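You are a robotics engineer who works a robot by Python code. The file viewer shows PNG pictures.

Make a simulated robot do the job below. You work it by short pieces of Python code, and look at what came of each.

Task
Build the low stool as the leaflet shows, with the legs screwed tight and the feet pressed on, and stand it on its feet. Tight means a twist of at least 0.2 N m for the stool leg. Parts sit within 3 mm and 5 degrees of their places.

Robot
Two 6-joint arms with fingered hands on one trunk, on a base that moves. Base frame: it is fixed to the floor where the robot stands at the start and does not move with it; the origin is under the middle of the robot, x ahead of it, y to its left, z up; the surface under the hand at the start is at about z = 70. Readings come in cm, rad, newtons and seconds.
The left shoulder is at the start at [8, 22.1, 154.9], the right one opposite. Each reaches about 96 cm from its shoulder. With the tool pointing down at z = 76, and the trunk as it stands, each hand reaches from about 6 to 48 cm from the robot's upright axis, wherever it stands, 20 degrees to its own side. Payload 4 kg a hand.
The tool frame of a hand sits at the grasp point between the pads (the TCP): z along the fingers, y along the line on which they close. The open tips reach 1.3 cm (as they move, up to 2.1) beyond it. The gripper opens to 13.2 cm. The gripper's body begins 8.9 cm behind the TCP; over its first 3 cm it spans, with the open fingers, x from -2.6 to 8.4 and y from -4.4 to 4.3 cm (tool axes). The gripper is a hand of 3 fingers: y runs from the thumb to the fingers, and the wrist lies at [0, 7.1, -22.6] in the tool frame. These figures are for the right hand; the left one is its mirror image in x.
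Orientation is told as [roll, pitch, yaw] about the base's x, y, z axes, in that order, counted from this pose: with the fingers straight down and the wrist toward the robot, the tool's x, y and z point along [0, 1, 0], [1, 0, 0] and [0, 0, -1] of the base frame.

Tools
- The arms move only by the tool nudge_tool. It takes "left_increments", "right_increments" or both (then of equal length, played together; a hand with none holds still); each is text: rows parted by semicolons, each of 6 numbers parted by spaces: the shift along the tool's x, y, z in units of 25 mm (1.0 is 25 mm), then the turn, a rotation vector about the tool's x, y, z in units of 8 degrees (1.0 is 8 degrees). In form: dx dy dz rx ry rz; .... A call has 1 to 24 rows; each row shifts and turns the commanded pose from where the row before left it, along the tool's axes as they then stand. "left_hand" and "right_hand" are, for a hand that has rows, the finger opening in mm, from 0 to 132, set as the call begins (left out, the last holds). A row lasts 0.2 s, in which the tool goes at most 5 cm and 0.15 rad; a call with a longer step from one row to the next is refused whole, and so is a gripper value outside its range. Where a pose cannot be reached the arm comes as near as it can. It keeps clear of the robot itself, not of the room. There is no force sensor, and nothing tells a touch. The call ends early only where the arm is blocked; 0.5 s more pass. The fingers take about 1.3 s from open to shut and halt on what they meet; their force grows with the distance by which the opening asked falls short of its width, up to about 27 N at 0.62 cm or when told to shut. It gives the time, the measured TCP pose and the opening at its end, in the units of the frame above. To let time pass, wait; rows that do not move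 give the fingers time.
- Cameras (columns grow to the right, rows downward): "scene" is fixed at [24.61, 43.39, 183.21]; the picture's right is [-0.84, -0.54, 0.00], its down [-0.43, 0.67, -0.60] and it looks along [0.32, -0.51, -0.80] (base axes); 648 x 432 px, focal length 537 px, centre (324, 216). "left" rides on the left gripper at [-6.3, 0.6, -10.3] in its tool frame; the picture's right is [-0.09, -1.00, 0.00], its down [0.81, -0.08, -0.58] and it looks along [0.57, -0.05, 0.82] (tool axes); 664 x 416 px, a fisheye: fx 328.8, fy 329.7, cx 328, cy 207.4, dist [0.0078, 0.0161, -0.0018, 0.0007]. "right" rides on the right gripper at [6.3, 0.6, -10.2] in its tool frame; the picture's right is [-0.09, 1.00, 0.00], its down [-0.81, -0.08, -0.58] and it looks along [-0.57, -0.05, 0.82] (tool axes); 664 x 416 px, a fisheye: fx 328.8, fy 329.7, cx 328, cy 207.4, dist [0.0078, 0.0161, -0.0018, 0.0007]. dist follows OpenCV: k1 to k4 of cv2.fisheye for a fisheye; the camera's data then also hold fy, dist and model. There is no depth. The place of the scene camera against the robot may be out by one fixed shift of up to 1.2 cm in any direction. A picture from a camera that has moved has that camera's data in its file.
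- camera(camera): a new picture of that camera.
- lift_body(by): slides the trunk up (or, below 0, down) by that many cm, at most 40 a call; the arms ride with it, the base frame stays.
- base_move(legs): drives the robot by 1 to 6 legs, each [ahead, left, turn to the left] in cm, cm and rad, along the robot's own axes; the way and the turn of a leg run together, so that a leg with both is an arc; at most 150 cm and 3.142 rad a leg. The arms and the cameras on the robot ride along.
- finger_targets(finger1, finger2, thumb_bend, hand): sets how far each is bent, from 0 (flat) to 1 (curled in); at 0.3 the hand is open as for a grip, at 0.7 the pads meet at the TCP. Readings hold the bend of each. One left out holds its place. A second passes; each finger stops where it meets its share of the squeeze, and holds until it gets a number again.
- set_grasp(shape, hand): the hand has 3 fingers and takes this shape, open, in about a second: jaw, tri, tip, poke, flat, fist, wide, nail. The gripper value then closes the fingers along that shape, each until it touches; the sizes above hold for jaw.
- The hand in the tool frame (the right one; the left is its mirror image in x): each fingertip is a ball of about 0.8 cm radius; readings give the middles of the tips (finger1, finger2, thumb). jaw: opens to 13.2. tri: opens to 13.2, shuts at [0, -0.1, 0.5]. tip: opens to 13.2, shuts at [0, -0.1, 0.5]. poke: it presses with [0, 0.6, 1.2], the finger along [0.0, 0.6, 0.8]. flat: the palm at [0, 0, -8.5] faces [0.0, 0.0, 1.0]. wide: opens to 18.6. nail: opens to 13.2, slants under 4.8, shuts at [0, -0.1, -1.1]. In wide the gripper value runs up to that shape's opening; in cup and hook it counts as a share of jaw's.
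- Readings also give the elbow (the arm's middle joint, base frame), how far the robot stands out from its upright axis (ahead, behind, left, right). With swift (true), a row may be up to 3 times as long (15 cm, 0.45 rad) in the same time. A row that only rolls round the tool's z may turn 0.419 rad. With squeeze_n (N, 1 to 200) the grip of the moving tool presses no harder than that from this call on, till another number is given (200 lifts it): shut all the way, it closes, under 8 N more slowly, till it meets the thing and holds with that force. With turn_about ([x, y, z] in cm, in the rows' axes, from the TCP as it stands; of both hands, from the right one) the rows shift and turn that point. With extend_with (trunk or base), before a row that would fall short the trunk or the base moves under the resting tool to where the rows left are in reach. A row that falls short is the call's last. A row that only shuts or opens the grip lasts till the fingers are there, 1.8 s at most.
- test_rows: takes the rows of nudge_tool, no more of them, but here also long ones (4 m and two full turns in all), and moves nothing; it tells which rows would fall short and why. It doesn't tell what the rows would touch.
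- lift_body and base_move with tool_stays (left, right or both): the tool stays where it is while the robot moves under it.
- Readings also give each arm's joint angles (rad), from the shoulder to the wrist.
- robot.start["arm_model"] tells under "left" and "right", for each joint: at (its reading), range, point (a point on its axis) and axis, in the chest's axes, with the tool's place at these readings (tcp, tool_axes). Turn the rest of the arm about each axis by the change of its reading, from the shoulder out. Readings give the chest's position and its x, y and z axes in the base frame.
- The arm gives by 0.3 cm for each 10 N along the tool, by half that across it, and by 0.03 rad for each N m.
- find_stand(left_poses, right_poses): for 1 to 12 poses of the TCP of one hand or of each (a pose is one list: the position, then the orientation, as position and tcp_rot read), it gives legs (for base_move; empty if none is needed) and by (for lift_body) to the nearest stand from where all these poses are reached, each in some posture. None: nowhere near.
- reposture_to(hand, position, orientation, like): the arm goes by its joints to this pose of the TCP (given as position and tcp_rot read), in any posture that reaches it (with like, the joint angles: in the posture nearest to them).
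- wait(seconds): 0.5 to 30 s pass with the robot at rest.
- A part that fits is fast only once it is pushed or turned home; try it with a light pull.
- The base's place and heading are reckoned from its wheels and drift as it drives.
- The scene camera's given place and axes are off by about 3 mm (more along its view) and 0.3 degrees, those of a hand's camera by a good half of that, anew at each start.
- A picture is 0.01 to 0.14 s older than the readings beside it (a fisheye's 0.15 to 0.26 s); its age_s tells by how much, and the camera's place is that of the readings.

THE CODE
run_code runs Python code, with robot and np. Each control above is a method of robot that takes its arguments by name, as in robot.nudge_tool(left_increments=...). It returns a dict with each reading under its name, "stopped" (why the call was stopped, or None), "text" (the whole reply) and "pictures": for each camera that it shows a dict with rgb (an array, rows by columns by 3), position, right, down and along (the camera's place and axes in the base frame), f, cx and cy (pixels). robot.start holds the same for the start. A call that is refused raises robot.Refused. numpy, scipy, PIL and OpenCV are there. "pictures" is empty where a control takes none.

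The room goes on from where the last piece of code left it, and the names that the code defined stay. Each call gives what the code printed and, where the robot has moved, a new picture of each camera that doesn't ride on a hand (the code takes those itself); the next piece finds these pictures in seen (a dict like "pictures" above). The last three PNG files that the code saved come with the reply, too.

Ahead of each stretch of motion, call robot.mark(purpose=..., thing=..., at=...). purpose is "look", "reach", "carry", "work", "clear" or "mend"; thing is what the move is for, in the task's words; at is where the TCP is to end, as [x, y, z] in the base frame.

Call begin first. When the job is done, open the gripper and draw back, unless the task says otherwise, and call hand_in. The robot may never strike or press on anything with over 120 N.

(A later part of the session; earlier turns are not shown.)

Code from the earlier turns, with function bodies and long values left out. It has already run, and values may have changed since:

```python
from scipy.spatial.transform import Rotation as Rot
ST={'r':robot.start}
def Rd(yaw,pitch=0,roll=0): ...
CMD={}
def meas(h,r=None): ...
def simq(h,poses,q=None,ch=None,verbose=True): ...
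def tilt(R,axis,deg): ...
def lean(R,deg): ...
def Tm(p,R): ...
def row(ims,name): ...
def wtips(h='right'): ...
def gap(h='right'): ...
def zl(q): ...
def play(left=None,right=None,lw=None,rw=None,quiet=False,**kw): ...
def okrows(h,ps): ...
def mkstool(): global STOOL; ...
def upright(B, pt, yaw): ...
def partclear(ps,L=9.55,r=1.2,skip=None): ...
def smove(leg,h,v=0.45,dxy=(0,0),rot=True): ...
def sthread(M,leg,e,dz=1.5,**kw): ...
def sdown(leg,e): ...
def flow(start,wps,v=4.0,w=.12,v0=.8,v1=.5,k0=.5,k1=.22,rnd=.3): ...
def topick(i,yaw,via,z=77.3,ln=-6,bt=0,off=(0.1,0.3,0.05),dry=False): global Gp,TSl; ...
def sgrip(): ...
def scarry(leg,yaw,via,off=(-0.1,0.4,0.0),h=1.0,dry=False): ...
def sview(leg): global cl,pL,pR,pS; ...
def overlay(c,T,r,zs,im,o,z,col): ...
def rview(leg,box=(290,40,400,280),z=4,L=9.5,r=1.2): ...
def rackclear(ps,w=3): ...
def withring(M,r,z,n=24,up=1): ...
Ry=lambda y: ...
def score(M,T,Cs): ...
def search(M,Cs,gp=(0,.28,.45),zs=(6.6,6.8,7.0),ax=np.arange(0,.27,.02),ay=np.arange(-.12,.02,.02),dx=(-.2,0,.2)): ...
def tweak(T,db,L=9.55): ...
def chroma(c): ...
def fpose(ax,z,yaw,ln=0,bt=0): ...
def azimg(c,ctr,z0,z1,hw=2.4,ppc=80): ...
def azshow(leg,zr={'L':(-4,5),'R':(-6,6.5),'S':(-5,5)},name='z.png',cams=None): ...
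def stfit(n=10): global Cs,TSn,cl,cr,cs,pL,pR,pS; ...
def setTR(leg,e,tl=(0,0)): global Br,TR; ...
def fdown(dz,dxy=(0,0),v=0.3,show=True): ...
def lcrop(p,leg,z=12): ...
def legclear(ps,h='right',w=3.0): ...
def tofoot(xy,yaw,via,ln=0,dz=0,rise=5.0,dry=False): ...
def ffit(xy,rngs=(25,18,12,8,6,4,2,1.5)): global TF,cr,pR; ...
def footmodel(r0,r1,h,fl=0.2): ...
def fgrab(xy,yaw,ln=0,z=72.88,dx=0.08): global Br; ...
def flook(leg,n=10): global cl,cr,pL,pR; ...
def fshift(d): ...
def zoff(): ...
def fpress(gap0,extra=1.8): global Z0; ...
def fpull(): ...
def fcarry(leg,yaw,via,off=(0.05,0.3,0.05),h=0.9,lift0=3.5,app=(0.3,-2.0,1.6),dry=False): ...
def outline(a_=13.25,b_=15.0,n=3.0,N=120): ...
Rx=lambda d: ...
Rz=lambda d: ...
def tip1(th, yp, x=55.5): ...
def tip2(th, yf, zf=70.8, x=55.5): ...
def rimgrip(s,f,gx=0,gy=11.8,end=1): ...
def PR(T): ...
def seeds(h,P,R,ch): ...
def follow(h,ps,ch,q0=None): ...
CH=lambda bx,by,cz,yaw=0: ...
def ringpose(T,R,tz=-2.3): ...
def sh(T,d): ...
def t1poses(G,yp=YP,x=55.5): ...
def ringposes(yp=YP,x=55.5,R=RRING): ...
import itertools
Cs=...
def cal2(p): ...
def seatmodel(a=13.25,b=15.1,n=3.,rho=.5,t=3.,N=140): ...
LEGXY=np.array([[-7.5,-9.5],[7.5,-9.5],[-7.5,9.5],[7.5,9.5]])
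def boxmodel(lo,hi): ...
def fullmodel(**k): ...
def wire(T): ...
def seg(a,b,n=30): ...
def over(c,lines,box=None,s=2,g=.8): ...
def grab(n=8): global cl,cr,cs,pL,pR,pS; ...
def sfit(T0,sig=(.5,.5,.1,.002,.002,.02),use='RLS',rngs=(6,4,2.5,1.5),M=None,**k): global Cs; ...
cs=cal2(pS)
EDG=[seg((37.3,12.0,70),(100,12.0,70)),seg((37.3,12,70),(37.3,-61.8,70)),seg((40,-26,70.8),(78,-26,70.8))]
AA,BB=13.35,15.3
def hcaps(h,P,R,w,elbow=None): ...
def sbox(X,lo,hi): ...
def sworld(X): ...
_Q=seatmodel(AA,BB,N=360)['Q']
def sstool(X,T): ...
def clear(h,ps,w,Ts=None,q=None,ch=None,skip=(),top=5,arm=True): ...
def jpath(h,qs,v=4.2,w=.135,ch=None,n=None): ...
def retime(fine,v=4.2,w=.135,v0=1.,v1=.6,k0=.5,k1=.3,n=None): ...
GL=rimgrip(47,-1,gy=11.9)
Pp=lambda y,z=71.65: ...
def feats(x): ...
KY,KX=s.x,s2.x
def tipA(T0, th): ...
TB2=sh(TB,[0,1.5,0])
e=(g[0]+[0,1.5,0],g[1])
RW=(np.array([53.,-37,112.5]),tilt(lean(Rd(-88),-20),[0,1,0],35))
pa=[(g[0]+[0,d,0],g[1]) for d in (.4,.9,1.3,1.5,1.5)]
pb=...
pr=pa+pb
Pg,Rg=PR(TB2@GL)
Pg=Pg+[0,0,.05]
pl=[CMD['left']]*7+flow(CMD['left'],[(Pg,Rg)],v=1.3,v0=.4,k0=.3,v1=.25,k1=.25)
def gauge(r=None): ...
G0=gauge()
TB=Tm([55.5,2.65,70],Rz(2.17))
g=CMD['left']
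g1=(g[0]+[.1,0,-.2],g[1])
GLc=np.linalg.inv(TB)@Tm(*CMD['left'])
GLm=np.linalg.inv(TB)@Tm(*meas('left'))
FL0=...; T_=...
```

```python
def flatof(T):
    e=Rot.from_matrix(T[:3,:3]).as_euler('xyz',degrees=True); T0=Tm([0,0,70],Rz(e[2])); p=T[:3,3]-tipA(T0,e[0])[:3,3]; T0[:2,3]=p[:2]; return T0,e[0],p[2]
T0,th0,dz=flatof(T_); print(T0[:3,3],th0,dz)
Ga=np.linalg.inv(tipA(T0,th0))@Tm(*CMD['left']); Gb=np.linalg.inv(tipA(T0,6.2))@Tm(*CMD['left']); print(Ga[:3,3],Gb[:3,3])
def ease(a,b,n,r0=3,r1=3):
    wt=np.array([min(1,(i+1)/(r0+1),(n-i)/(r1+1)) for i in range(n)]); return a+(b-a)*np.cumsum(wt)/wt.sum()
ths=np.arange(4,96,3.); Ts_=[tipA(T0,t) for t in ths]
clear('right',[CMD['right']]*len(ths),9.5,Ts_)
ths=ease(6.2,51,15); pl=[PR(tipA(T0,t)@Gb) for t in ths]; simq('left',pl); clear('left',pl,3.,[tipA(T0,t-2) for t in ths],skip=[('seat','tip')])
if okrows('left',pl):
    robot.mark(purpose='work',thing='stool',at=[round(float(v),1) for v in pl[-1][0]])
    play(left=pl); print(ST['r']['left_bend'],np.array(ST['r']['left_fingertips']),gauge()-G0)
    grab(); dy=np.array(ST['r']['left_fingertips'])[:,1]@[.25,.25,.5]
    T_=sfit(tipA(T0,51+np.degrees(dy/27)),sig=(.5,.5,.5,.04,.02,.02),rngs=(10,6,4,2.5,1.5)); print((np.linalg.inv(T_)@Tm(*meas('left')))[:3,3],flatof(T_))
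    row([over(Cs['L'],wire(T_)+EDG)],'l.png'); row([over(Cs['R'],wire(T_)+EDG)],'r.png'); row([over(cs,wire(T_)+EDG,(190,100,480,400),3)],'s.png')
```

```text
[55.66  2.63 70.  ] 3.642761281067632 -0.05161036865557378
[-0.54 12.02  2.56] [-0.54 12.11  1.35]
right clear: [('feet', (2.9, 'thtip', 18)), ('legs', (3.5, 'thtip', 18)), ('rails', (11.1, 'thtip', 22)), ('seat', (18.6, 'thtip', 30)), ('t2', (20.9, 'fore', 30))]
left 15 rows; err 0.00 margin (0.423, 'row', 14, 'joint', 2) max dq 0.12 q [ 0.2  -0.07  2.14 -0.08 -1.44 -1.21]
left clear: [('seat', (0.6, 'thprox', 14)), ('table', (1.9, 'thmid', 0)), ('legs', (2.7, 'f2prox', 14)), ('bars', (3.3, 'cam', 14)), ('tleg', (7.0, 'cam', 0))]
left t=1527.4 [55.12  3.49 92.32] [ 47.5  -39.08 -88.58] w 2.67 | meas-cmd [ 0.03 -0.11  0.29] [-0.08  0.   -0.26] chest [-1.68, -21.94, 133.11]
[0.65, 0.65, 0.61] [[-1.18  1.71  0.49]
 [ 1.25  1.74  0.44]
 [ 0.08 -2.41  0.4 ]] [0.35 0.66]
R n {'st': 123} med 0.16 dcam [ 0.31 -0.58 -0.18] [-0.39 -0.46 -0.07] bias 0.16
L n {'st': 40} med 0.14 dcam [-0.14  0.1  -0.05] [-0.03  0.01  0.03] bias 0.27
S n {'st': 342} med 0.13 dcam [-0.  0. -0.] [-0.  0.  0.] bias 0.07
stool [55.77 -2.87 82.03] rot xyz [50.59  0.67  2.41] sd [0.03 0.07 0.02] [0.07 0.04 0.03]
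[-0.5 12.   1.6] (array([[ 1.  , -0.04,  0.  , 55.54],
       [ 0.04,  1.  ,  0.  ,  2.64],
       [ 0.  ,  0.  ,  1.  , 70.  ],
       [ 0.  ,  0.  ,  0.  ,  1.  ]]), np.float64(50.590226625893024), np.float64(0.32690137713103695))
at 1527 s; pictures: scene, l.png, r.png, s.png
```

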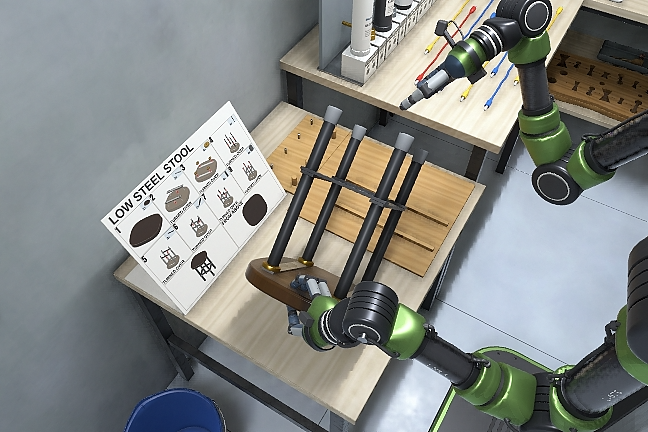

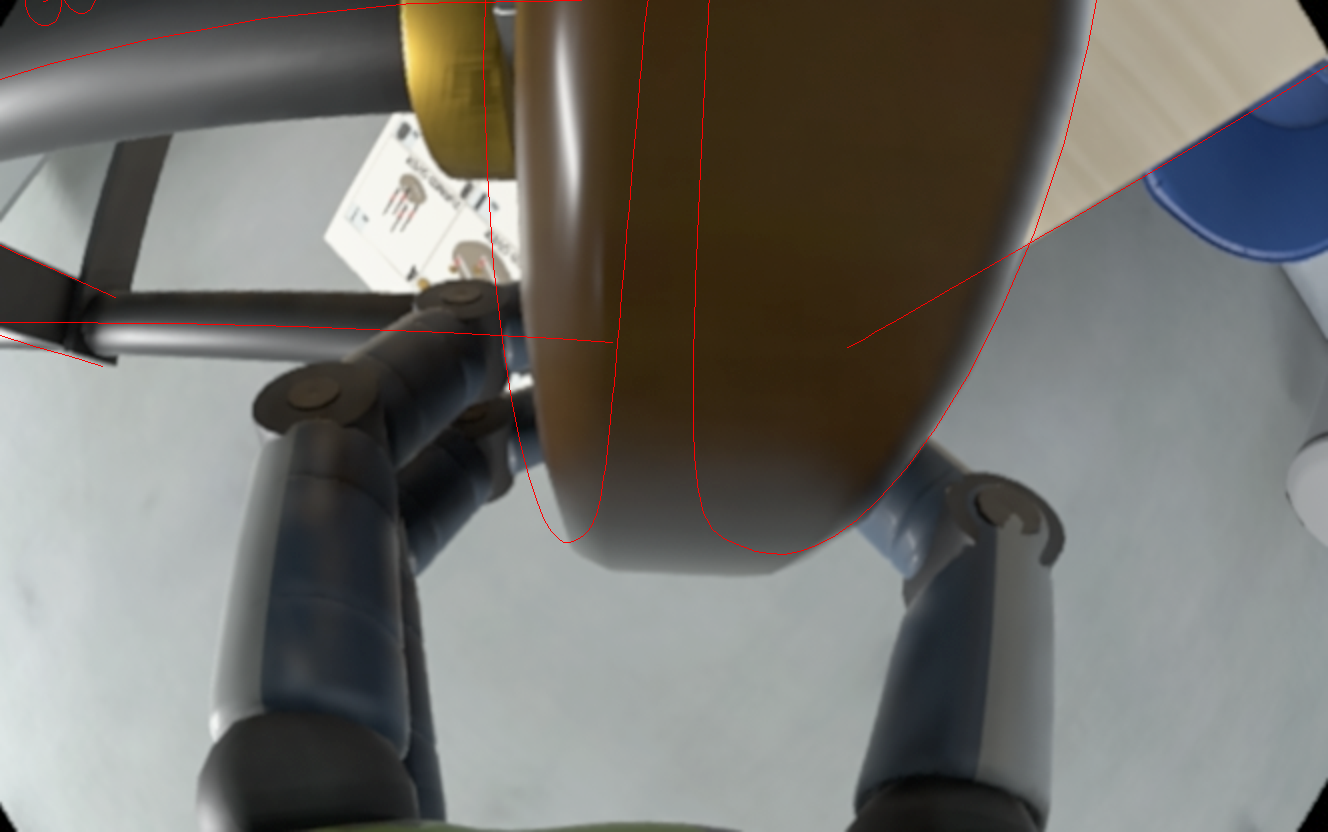

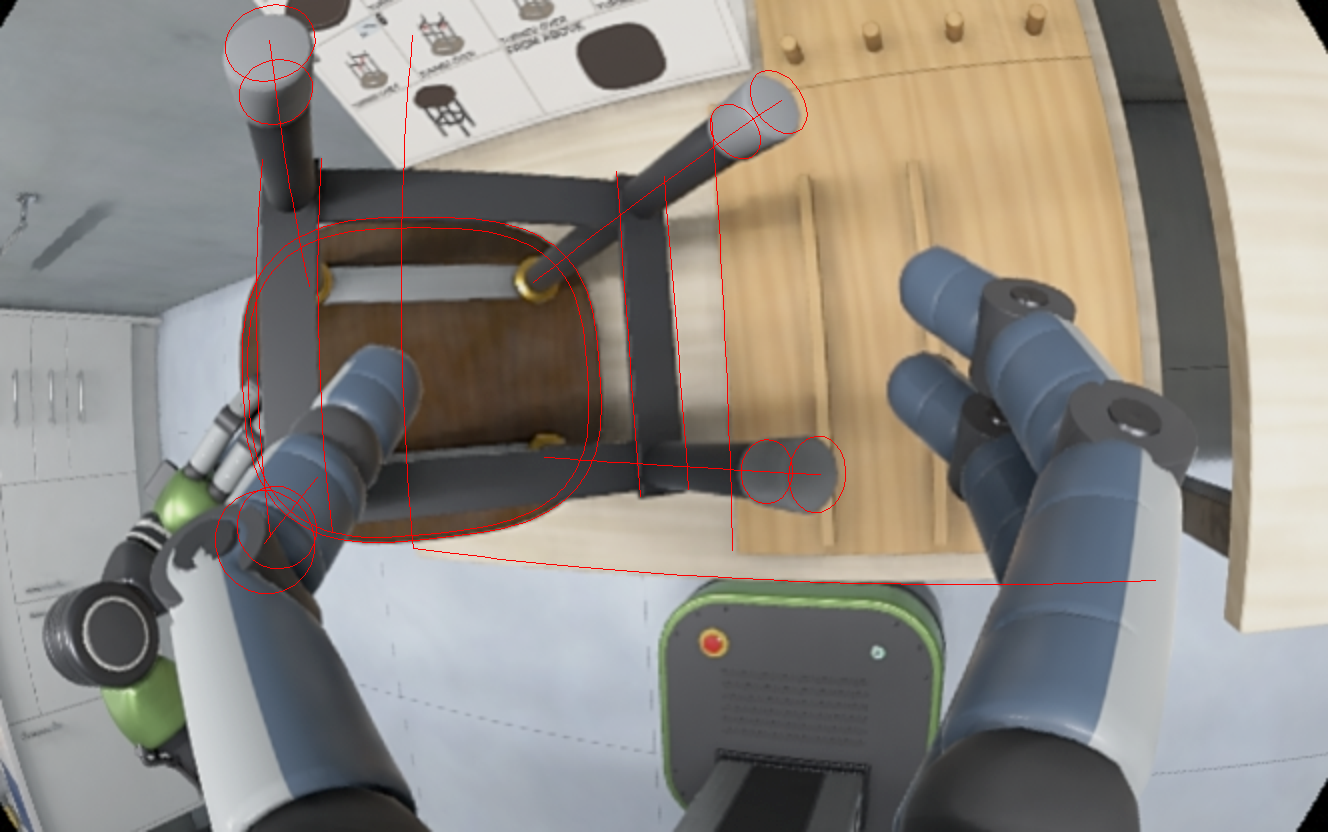

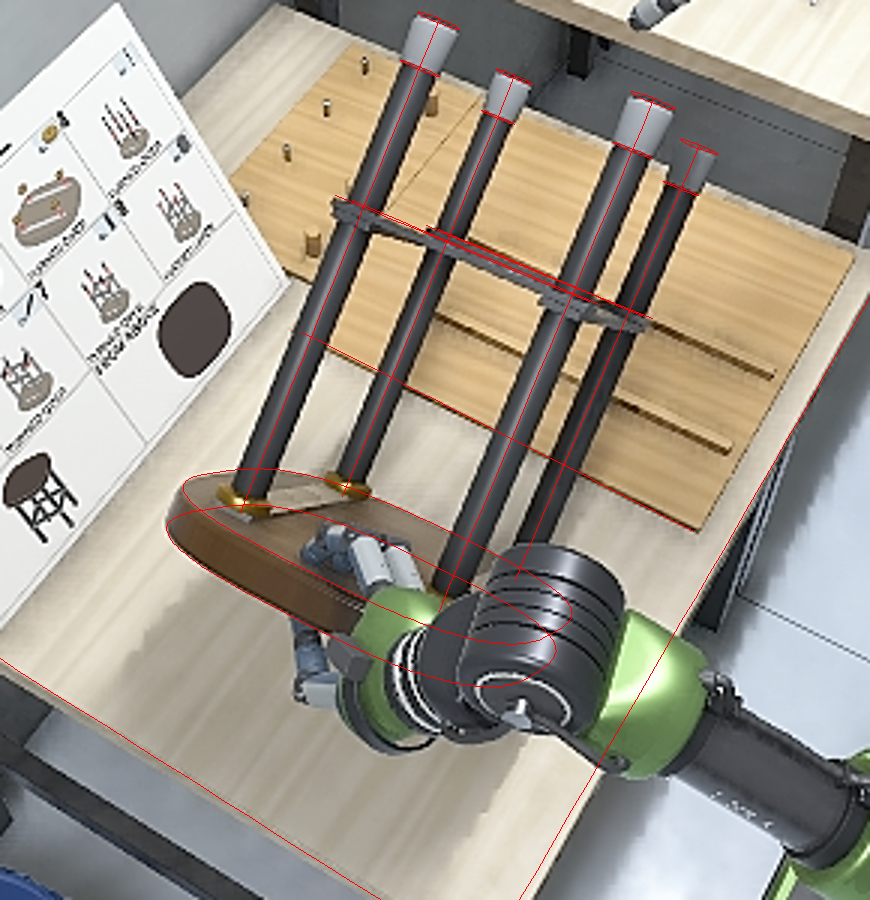

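```python
RC=np.array([0,9.5,24.0,1]); RRING=tilt(lean(Rd(-88),-17),[0,1,0],26)
ths=ease(51,84,16,2,4); pl=[PR(sh(tipA(T0,t),[0,0,-.12*(t-51)/33])@Gb) for t in ths]; Ts_=[tipA(T0,t+1) for t in ths]
Pq,_=ringpose(tipA(T0,85),RRING,4.2); print(Pq,(tipA(T0,85)@RC)[:3])
pr=[CMD['right']]*8+flow(CMD['right'],[(Pq,RRING)],v=2.0,v0=.5,k0=.35,v1=.4,k1=.3); n=len(pr); Ts_+=[Ts_[-1]]*(n-len(Ts_)); print(len(pl),n)
simq('left',pl); simq('right',pr); c1=clear('right',pr,4.6,Ts_); c2=clear('right',pr,4.6,[Ts_[max(0,i-2)] for i in range(n)]); print('lower feet z',(Ts_[-1]@[0,-11,37.6,1])[:3])
if min(c1,c2)>1.2 and n<=24 and okrows('left',pl) and okrows('right',pr):
    robot.mark(purpose='work',thing='stool',at=[round(float(v),1) for v in pl[-1][0]])
    play(left=pl,right=pr,rw=46); print(ST['r']['left_bend'],np.array(ST['r']['left_fingertips']),gauge()-G0)
    grab(); dy=np.array(ST['r']['left_fingertips'])[:,1]@[.25,.25,.5]
    T_=sfit(tipA(T0,84.5+np.degrees(dy/27)),sig=(.5,.5,.5,.04,.02,.02),rngs=(10,6,4,2.5,1.5)); print((np.linalg.inv(T_)@Tm(*meas('left')))[:3,3],flatof(T_))
    row([over(Cs['L'],wire(T_)+EDG)],'l.png'); row([over(Cs['R'],wire(T_)+EDG)],'r.png'); row([over(cs,wire(T_)+EDG,(190,80,500,400),3)],'s.png')
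```

```text
[ 54.87 -35.44 100.38] [ 56.68 -34.27  96.77]
16 19
left 16 rows; err 0.00 margin (0.264, 'row', 15, 'joint', 4) max dq 0.07 q [-0.48  0.1   2.1  -0.92 -1.74 -1.1 ]
right 19 rows; err 0.01 margin (0.225, 'row', 7, 'joint', 4) max dq 0.04 q [ 0.11  0.22  2.09  1.05 -1.73  1.83]
right clear: [('rails', (2.3, 'f2tip', 18)), ('legs', (2.5, 'f2mid', 18)), ('feet', (2.7, 'f2tip', 6)), ('seat', (17.3, 'thmid', 18)), ('bars', (17.6, 'thmid', 18))]
right clear: [('feet', (2.0, 'f2mid', 10)), ('rails', (2.3, 'f2tip', 18)), ('legs', (2.4, 'f2mid', 11)), ('seat', (17.3, 'thmid', 18)), ('bars', (17.6, 'thmid', 18))]
lower feet z [ 57.09 -49.6   77.54]
left t=1532.8 [ 55.52 -12.15  97.7 ] [ 47.56  -6.7  -89.04] w 2.85 | meas-cmd [ 0.03 -1.12  0.45] [-0.71 -0.01 -0.69] chest [-1.69, -22.29, 133.01]
right t=1532.8 [ 54.83 -35.4  100.34] [ 26.07  17.25 -87.95] w 4.71 | meas-cmd [-0.04  0.04 -0.04] [ 0.25 -0.06  0.03] chest [-1.69, -22.29, 133.01]
[0.57, 0.58, 0.65] [[-1.14  2.83  0.61]
 [ 1.21  2.78  0.6 ]
 [ 0.01 -1.3   0.  ]] [3.03 0.95]
R n {'st': 131} med 0.15 dcam [-0.21  0.54 -0.02] [ 0.29 -0.94  2.37] bias -0.02
L n {'st': 8} med 0.44 dcam [ 0.03 -0.04  0.1 ] [-0.03 -0.01  0.05] bias 0.65
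S n {'st': 105} med 0.31 dcam [-0.  0.  0.] [ 0. -0. -0.] bias -0.43
stool [ 56.21 -11.67  85.8 ] rot xyz [88.06  0.47  3.62] sd [0.04 0.12 0.07] [0.13 0.13 0.18]
[-0.82 11.87  0.83] (array([[ 1.  , -0.06,  0.  , 55.28],
       [ 0.06,  1.  ,  0.  ,  2.95],
       [ 0.  ,  0.  ,  1.  , 70.  ],
       [ 0.  ,  0.  ,  0.  ,  1.  ]]), np.float64(88.06028767322248), np.float64(0.5176095825599418))
at 1533 s; pictures: scene, l.png, r.png, s.png
```

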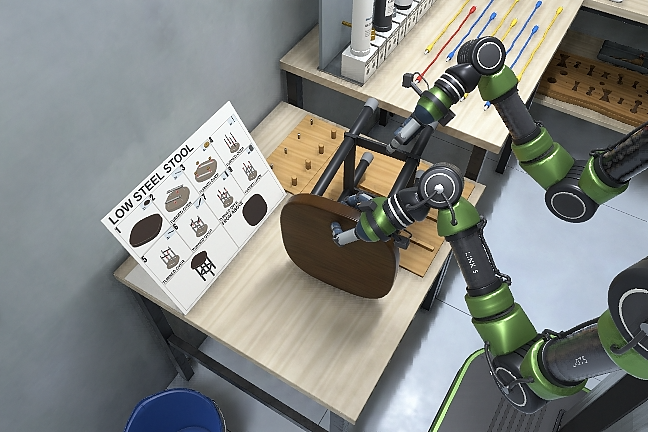

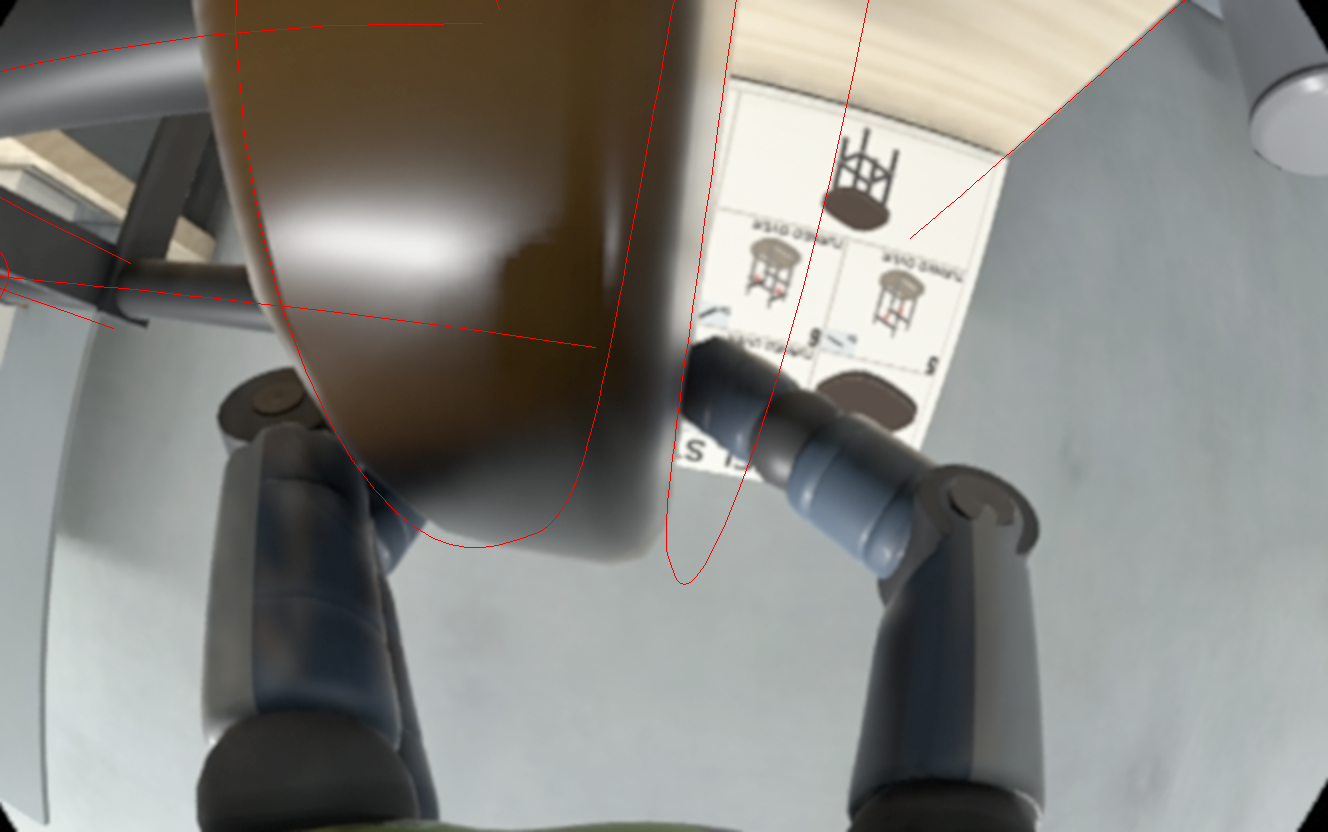

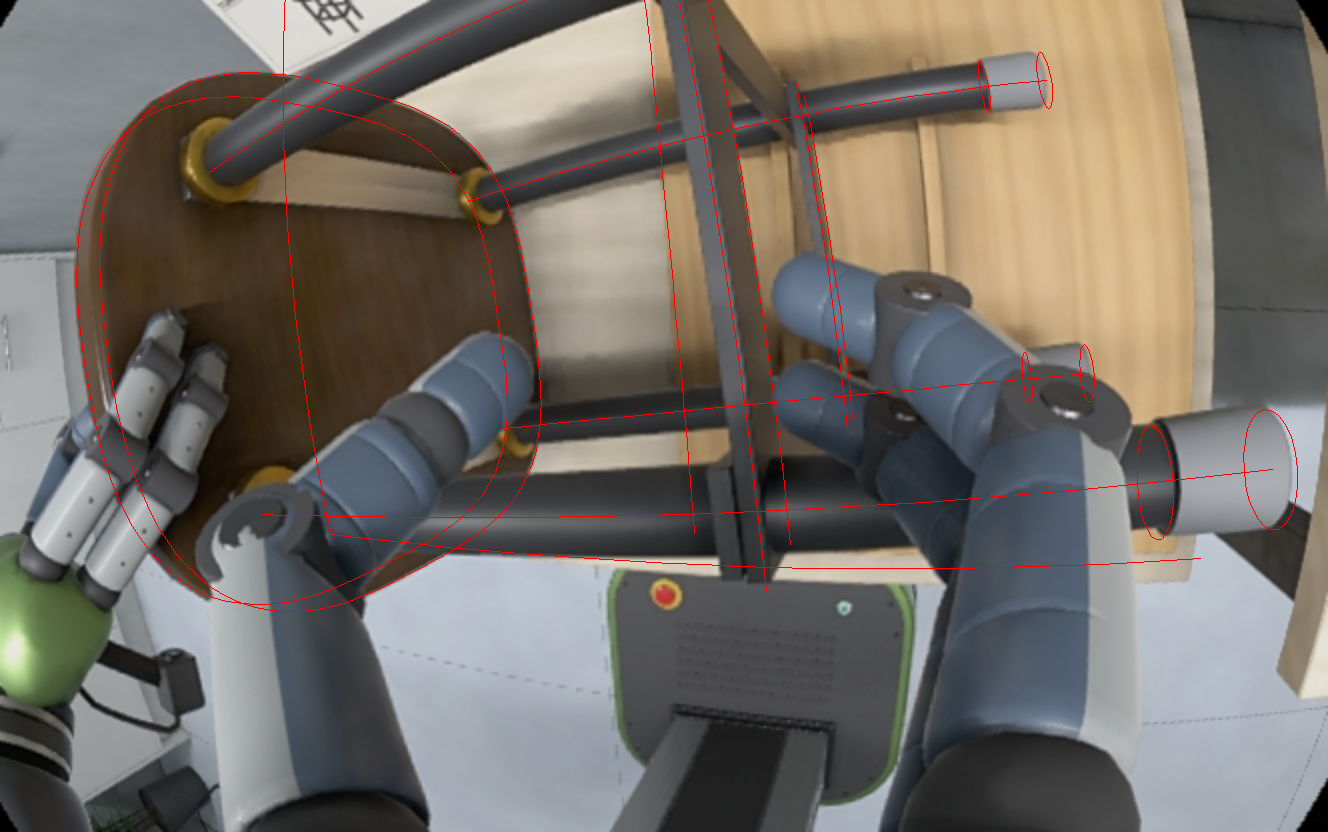

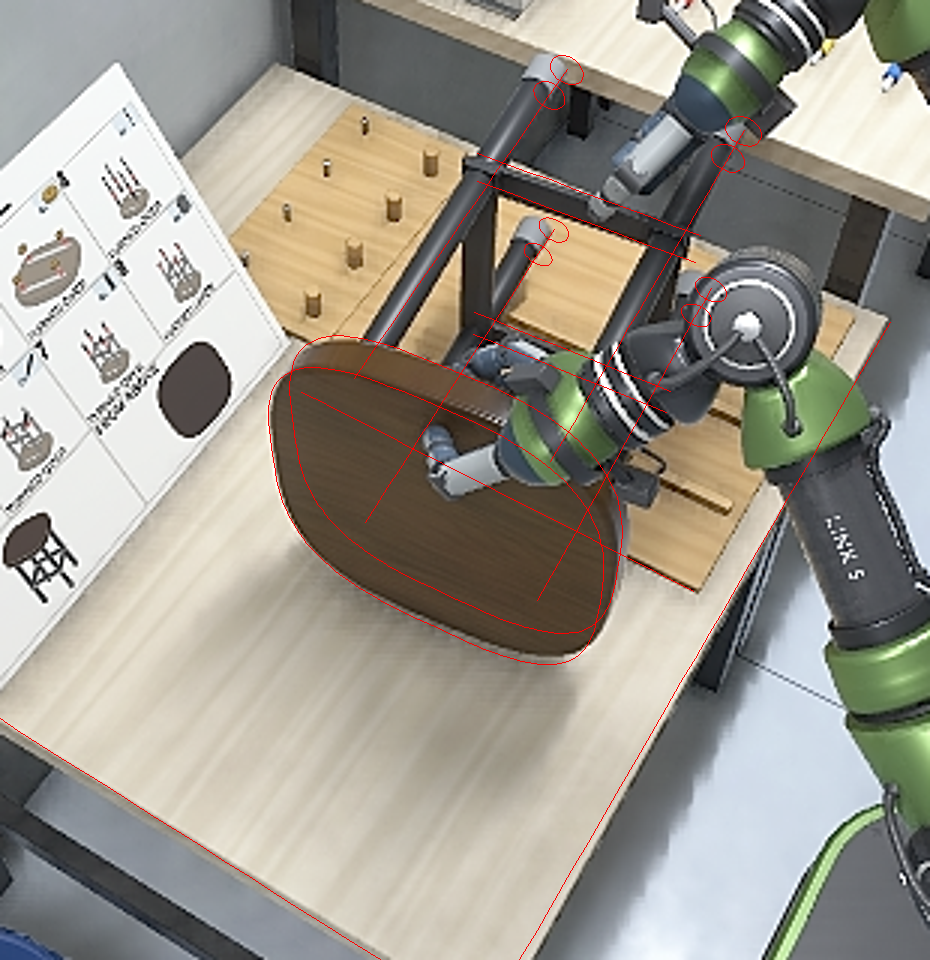

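```python
def eul(p,rx,ry,rz): return Tm(p,Rot.from_euler('xyz',[rx,ry,rz],degrees=True).as_matrix())
T_=sfit(eul([56.2,-11.8,85.5],88,0,6.3),sig=(.5,.5,.5,.03,.03,.03),rngs=(6,4,2.5,1.5)); T_=sfit(T_,sig=(.5,.5,.5,.03,.03,.03),rngs=(3,2,1.5))
print((np.linalg.inv(T_)@Tm(*meas('left'))),[ (np.linalg.inv(T_)@np.r_[t,1])[:3] for t in wtips('left')],(T_@RC)[:3],[(T_@[x,-11,37.4,1])[:3] for x in(-7.5,7.5)])
row([over(Cs['L'],wire(T_)+EDG)],'l.png'); row([over(Cs['R'],wire(T_)+EDG)],'r.png'); row([over(cs,wire(T_)+EDG,(190,80,500,400),3)],'s.png')
```

```text
R n {'st': 193} med 0.19 dcam [-0.03 -0.32 -0.11] [-0.04  0.12  0.2 ] bias 0.10
L n {'st': 57} med 0.18 dcam [-0.17 -0.11 -0.16] [-0.09  0.13 -0.29] bias -0.23
S n {'st': 180} med 0.13 dcam [-0.  0. -0.] [-0. -0.  0.] bias -0.02
stool [ 56.11 -12.2   85.36] rot xyz [87.55  0.09  6.15] sd [0.04 0.09 0.05] [0.08 0.06 0.07]
R n {'st': 186} med 0.18 dcam [-0.03 -0.28 -0.14] [-0.05  0.06  0.13] bias 0.05
L n {'st': 54} med 0.20 dcam [-0.12 -0.06 -0.15] [-0.16  0.08 -0.28] bias -0.28
S n {'st': 175} med 0.11 dcam [-0.  0. -0.] [-0. -0.  0.] bias 0.00
stool [ 56.06 -12.17  85.43] rot xyz [87.53  0.13  6.2 ] sd [0.03 0.08 0.05] [0.08 0.06 0.07]
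[[ 0.68 -0.09  0.73 -0.56]
 [ 0.73  0.07 -0.67 12.26]
 [ 0.01  0.99  0.12  0.45]
 [ 0.    0.    0.    1.  ]] [array([-1.15, 11.22,  3.32]), array([ 0.44, 12.95,  3.29]), array([-0.44, 12.18, -0.84])] [ 58.63 -35.6   95.95] [array([ 52.67, -50.6 ,  76.06]), array([ 67.58, -48.98,  76.03])]
at 1533 s; pictures: l.png, r.png, s.png
```

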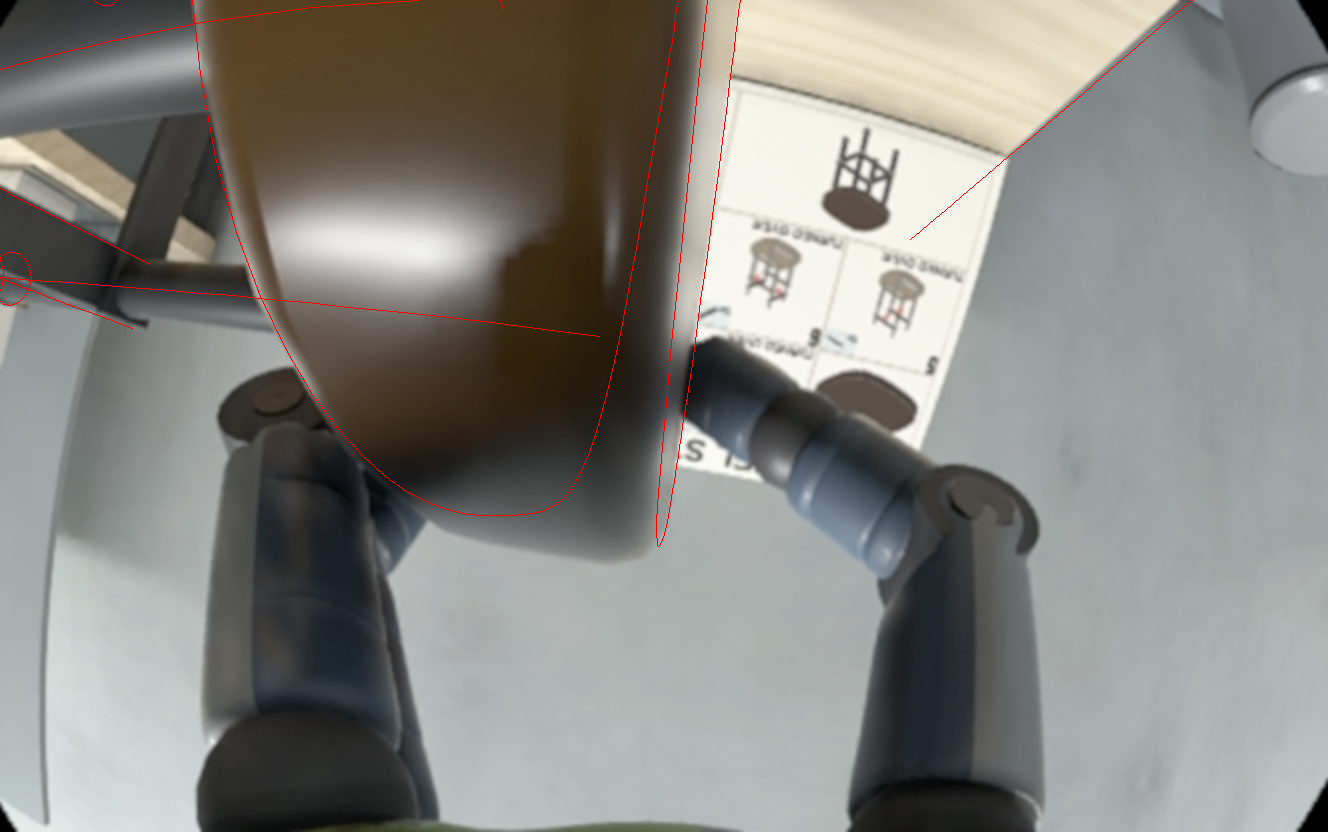

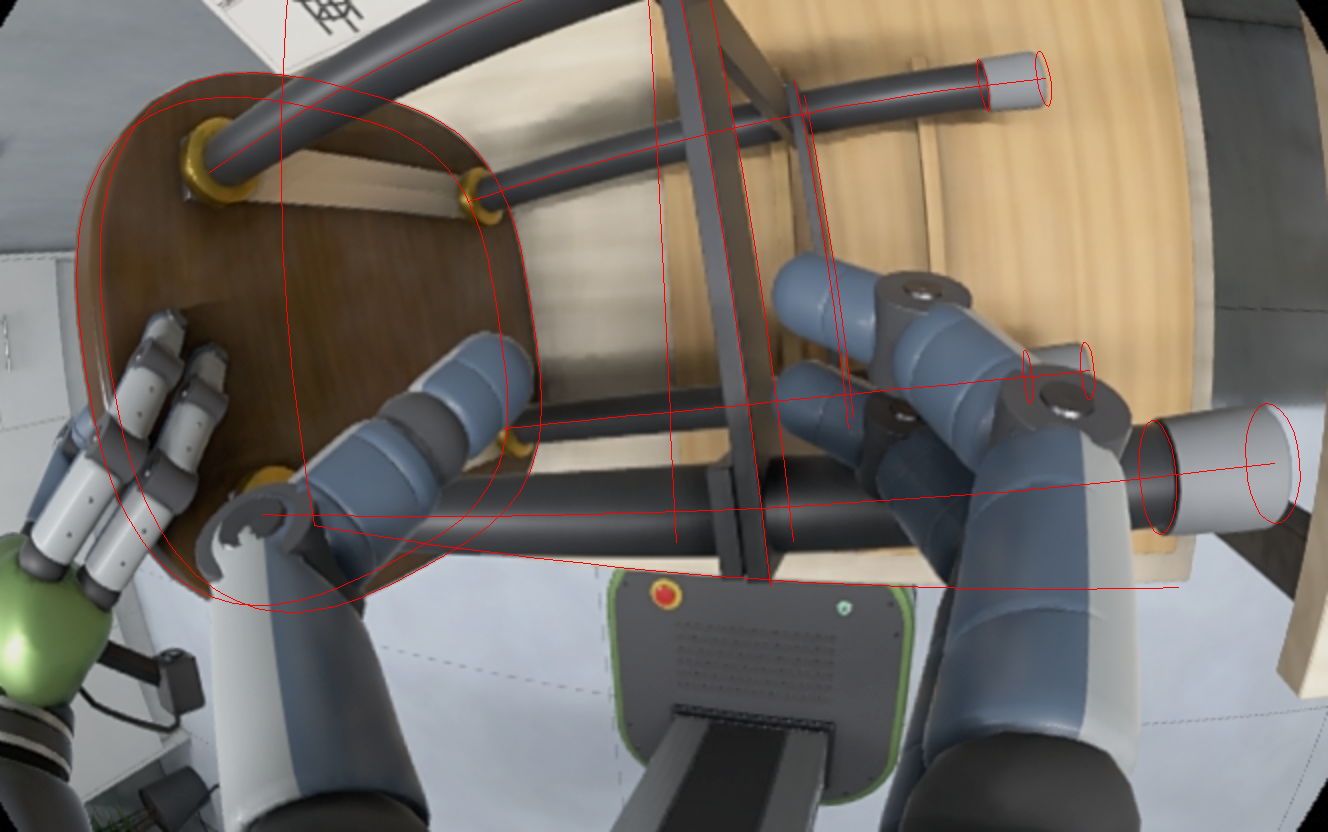

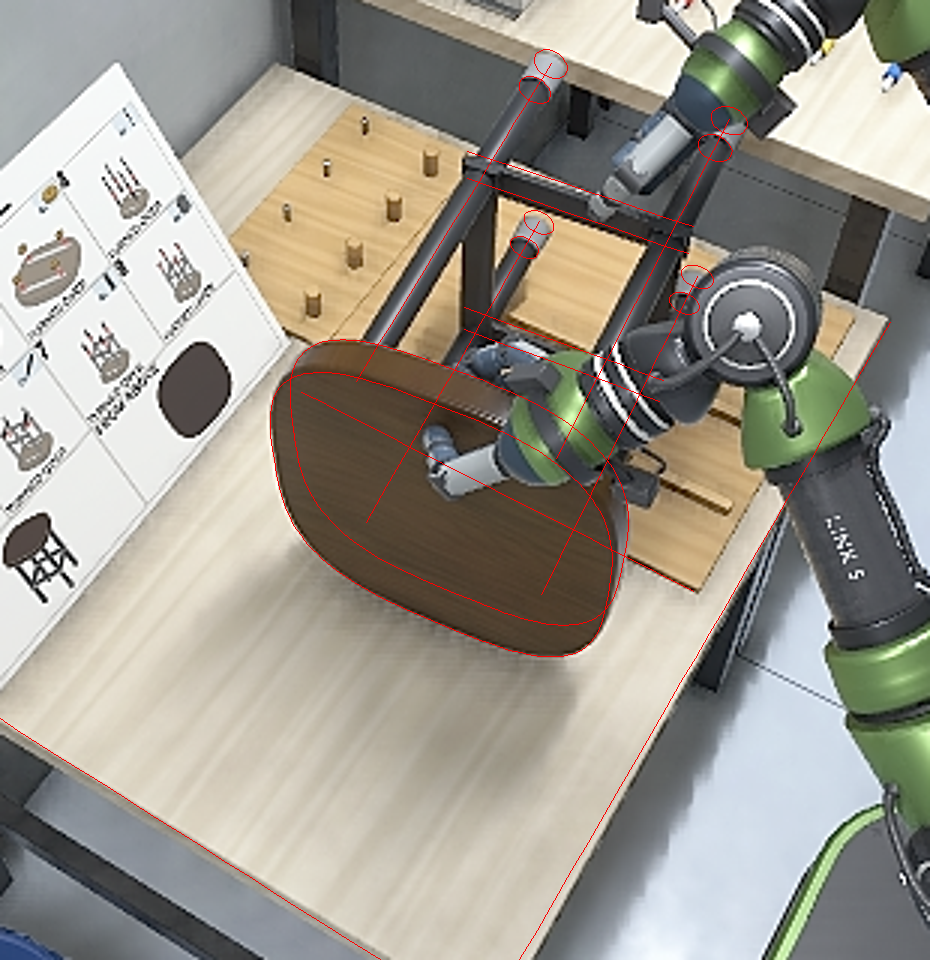

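```python
TL=T_.copy(); RE=np.array([.2,8.15,24.0,1])     # lower edge of the upper short rail
def ringat(T,R,dz=0,dy=0):
    f1=R@[1.2,1.5,.2]; return ((T@RE)[:3]-f1-[0,0,.85]+[0,dy,dz],R)
RR2=Rz(1.5)@RRING
Pr=ringat(TL,RR2,-.75); print(Pr[0],(TL@RE)[:3],RR2@[1.2,1.5,.2])
via=(Pr[0]+[-1.0,-1.2,3.0],RR2)
pr=flow(CMD['right'],[via,Pr],v=1.3,v0=.5,k0=.4,v1=.25,k1=.3); print(len(pr))
def sstool(X,T):
    Y=(X-T[:3,3])@T[:3,:3]; d2=np.linalg.norm(Y[:,None,:2]-_Q,axis=-1).min(1)*np.sign(np.abs(Y[:,0]/AA)**3+np.abs(Y[:,1]/BB)**3-1); dz=np.abs(Y[:,2]-1.4)-1.4
    rr=np.linalg.norm(Y[:,None,:2]-LEGXY,axis=-1).min(1); cyl=lambda r0,z0,z1:np.hypot(np.maximum(rr-r0,0),np.maximum(np.maximum(z0-Y[:,2],Y[:,2]-z1),0))
    A=np.abs(Y)*[1,1,0]+Y*[0,0,1]
    return dict(seat=np.hypot(np.maximum(d2,0),np.maximum(dz,0))+np.minimum(np.maximum(d2,dz),0),legs=np.minimum(cyl(1.2,3,37),cyl(2,3,4.8)),feet=cyl(1.5,34.2,37.5),
        rails=np.minimum(sbox(A,(6.1,0,23.1),(8.9,11,23.8)),sbox(A,(0,8.1,23.7),(9.2,10.9,24.4))),bars=sbox(A,(6,0,3),(9,11,3.7)))
clear('right',pr,4.7,TL); clear('right',[Pr],0,TL); simq('right',pr)
```

```text
[ 57.57 -34.17  93.11] [ 58.83 -35.64  94.6 ] [ 1.26 -1.46 -0.11]
10
right clear: [('legs', (0.1, 'f2prox', 9)), ('rails', (0.9, 'f2tip', 3)), ('feet', (4.0, 'f2prox', 3)), ('bars', (14.0, 'thprox', 9)), ('seat', (14.3, 'thmid', 9))]
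right clear: [('legs', (0.2, 'f2prox', 0)), ('rails', (0.6, 'f1mid', 0)), ('feet', (5.9, 'palm', 0)), ('bars', (15.1, 'thprox', 0)), ('seat', (15.6, 'thprox', 0))]
right 10 rows; err 0.01 margin (0.282, 'row', 0, 'joint', 4) max dq 0.04 q [ 0.08  0.2   1.89  1.02 -1.61  1.64]
at 1533 s; pictures: none, as the robot has not moved
```

```python
RE=np.array([.9,8.15,24.0,1]); RR2=tilt(lean(Rd(-86),-17),[0,1,0],19)
Pr=ringat(TL,RR2,-.75); via=(Pr[0]+[-.7,-1.2,3.0],RR2)
pr=flow(CMD['right'],[via,Pr],v=1.3,v0=.5,k0=.4,v1=.25,k1=.3); print(len(pr),Pr[0])
c1=clear('right',pr,4.7,TL); c2=clear('right',[Pr],0,TL); q,e,m=simq('right',pr)
if min(c1,c2)>.4 and m>.1 and okrows('right',pr):
    robot.mark(purpose='reach',thing='short rail',at=[round(float(v),1) for v in Pr[0]])
    play(right=pr); play(right=[Pr]*4,rw=0); print(ST['r']['right_fingertips'],ST['r']['right_bend'],ST['r']['left_fingertips'],gauge()-G0)
    grab(); T_=sfit(TL,sig=(.5,.5,.5,.03,.03,.03),rngs=(5,3,2,1.5)); print((np.linalg.inv(T_)@Tm(*meas('left')))[:3,3],[(np.linalg.inv(T_)@np.r_[t,1])[:3] for t in wtips('right')])
    row([over(Cs['R'],wire(T_)+EDG)],'r.png'); row([over(cs,[],(280,90,460,230),6)],'s.png')
```

```text
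10 [ 58.22 -34.15  93.25]
right clear: [('rails', (0.9, 'f2tip', 4)), ('legs', (1.2, 'f2mid', 1)), ('feet', (4.2, 'f2prox', 3)), ('seat', (14.4, 'thmid', 9)), ('bars', (14.4, 'thprox', 9))]
right clear: [('rails', (0.6, 'f1mid', 0)), ('legs', (1.7, 'f2prox', 0)), ('feet', (6.1, 'f2prox', 0)), ('bars', (15.5, 'thprox', 0)), ('seat', (15.8, 'thprox', 0))]
right 10 rows; err 0.01 margin (0.244, 'row', 3, 'joint', 4) max dq 0.06 q [ 0.07  0.29  1.79  1.04 -1.71  1.72]
right t=1535.2 [ 58.26 -34.18  93.34] [ 18.91  17.19 -86.12] w 4.71 | meas-cmd [ 0.04 -0.03  0.09] [ 0.18  0.1  -0.09] chest [-1.67, -22.28, 133.01]
right t=1538.1 [ 58.35 -34.08  93.27] [ 18.79  17.3  -86.23] w 0.01 | meas-cmd [0.13 0.07 0.02] [ 0.29  0.22 -0.17] chest [-1.65, -22.26, 133.01]
[[1.16, 0.26, 0.31], [-1.17, 0.11, 0.24], [-0.02, 0.02, -0.14]] [0.73, 0.73, 0.77] [[-1.14, 2.83, 0.61], [1.21, 2.78, 0.6], [0.01, -1.3, 0.0]] [2.94 1.09]
R n {'st': 97} med 0.12 dcam [-0.08 -0.25 -0.14] [-0.05  0.31  0.39] bias 0.23
L n {'st': 56} med 0.17 dcam [-0.13  0.02 -0.05] [-0.03  0.22 -0.4 ] bias 0.27
S n {'st': 170} med 0.12 dcam [0. 0. 0.] [-0.  0.  0.] bias 0.01
stool [ 56.08 -12.11  85.35] rot xyz [87.2   0.12  6.16] sd [0.03 0.08 0.05] [0.09 0.06 0.08]
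[-0.53 12.13  0.54] [array([ 1.07,  6.82, 22.77]), array([-1.14,  6.23, 22.3 ]), array([-0.18,  6.94, 22.51])]
at 1538 s; pictures: scene, r.png, s.png
```

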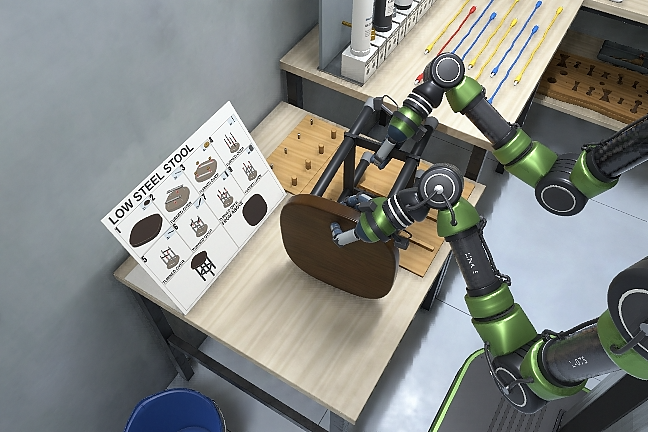

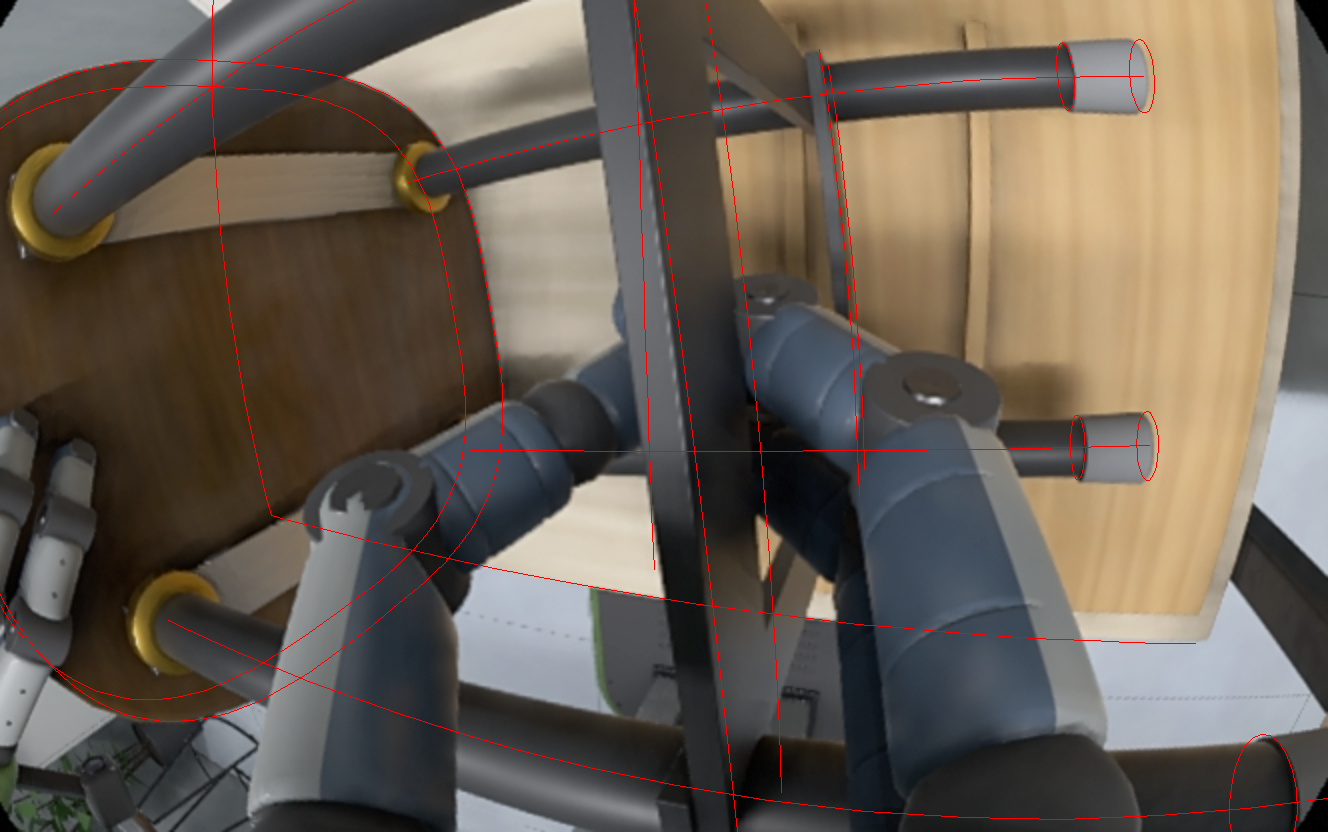

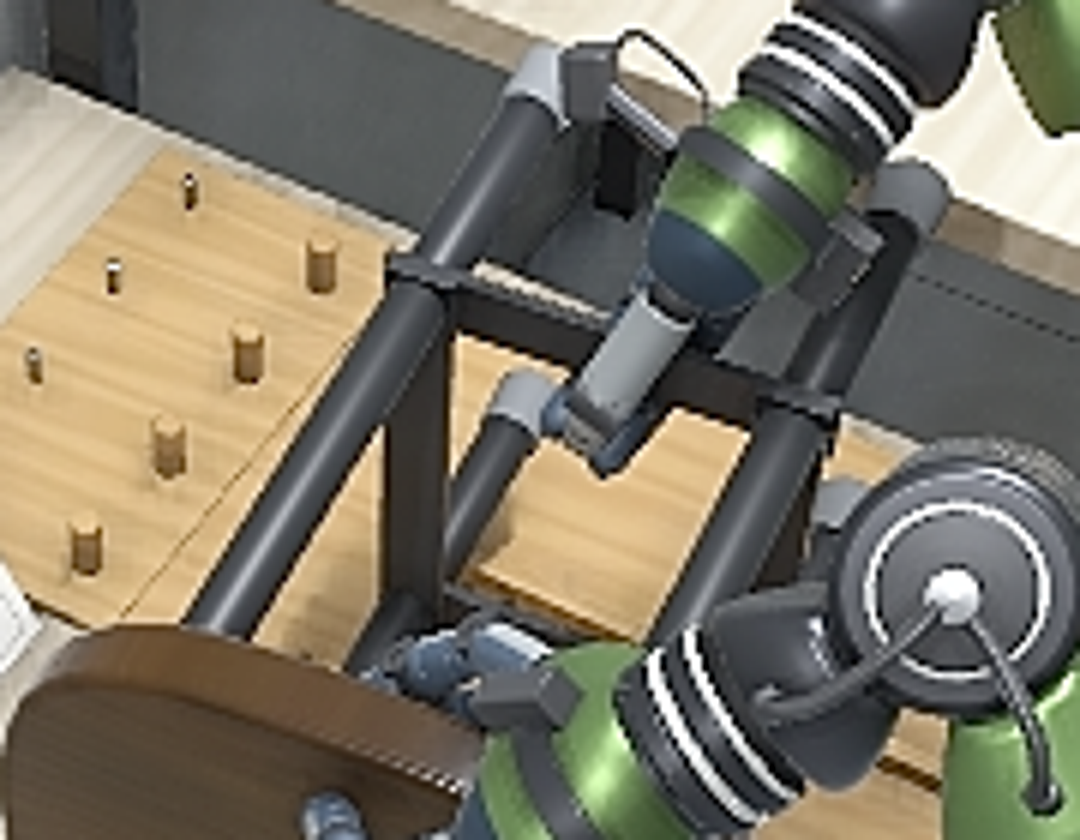

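```python
TL=T_.copy(); gl=CMD['left']; gr=CMD['right']
sm=lambda u:(lambda v:v*v*(3-2*v))(np.clip(u,0,1))
n=12; pl=[];pr=[]
for i in range(1,n+1):
    a=sm(i/7); b=sm((i-4)/8)
    pl.append((gl[0]+[0,-1.55*a,1.25*b],gl[1])); pr.append((gr[0]+[0,.25*a,1.1*a+.7*b],gr[1]))
def report(Tg,sig=(.5,.5,.5,.03,.03,.03),rngs=(8,5,3,2,1.5),box=(190,80,500,400)):
    r=ST['r']; print('L',r['left_width'],r['left_bend'],r['left_fingertips']); print('R',r['right_width'],r['right_bend'],r['right_fingertips']); print('gauge',gauge()-G0)
    grab(); T=sfit(Tg,sig=sig,rngs=rngs); T=sfit(T,sig=sig,rngs=(3,2,1.5),verbose=False); Ti=np.linalg.inv(T)
    for h in ('left','right'): print(h,'tcp',(Ti@Tm(*meas(h)))[:3,3],'tips',[(Ti@np.r_[t,1])[:3] for t in wtips(h)])
    Xs=np.r_[np.c_[_Q,np.full(len(_Q),.2)],np.c_[_Q,np.full(len(_Q),2.6)]]@T[:3,:3].T+T[:3,3]; print('lowest seat pt',Xs[Xs[:,2].argmin()],'feet',[(T@[x,-10.95,37.3,1])[:3] for x in(-7.5,7.5)])
    row([over(Cs['L'],wire(T)+EDG)],'l.png'); row([over(Cs['R'],wire(T)+EDG)],'r.png'); row([over(cs,wire(T)+EDG,box,3)],'s.png'); return T
if okrows('left',pl) and okrows('right',pr):
    robot.mark(purpose='carry',thing='stool',at=[round(float(v),1) for v in pl[-1][0]])
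    play(left=pl,right=pr); T_=report(sh(TL,[0,0,.7]))
```

```text
left t=1540.7 [ 55.61 -12.73  98.04] [ 46.93  -5.73 -88.06] w 2.58 | meas-cmd [ 0.12 -0.15 -0.46] [0.24 0.65 0.22] chest [-1.16, -22.05, 132.93]
right t=1540.7 [ 58.21 -33.89  93.81] [ 18.22  17.99 -86.57] w 0.01 | meas-cmd [-0.01  0.01 -1.24] [ 0.94  0.81 -0.34] chest [-1.16, -22.05, 132.93]
L 2.58 [0.62, 0.62, 0.62] [[-1.21, 2.04, 0.6], [1.22, 2.08, 0.55], [0.03, -2.04, 0.29]]
R 0.01 [0.72, 0.73, 0.78] [[1.12, 0.39, 0.37], [-1.22, 0.22, 0.3], [-0.09, 0.27, -0.23]]
gauge [0.69 4.31]
R n {'st': 105} med 0.12 dcam [ 0.07 -0.17 -0.09] [-0.32 -0.11  0.12] bias 0.20
L n {'st': 17} med 0.22 dcam [ 0.51 -0.04  0.06] [-0.05  0.02 -0.25] bias -0.29
S n {'st': 176} med 0.11 dcam [ 0. -0. -0.] [0. 0. 0.] bias -0.02
stool [ 56.03 -11.85  85.51] rot xyz [87.36  0.55  6.18] sd [0.03 0.09 0.05] [0.09 0.05 0.08]
stool [ 56.04 -11.86  85.48] rot xyz [87.31  0.54  6.16] sd [0.03 0.08 0.05] [0.09 0.06 0.08]
left tcp [-0.64 12.5   1.4 ] tips [array([-1.17, 11.32,  3.47]), array([ 0.44, 13.14,  3.54]), array([-0.25, 12.22, -0.6 ])]
right tcp [-0.28  7.28 22.5 ] tips [array([ 0.88,  7.15, 22.92]), array([-1.34,  6.57, 22.42]), array([-0.46,  7.36, 22.81])]
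lowest seat pt [ 57.21 -12.66  70.2 ] feet [array([ 52.55, -50.23,  76.36]), array([ 67.46, -48.62,  76.22])]
at 1541 s; pictures: scene, l.png, r.png, s.png
```

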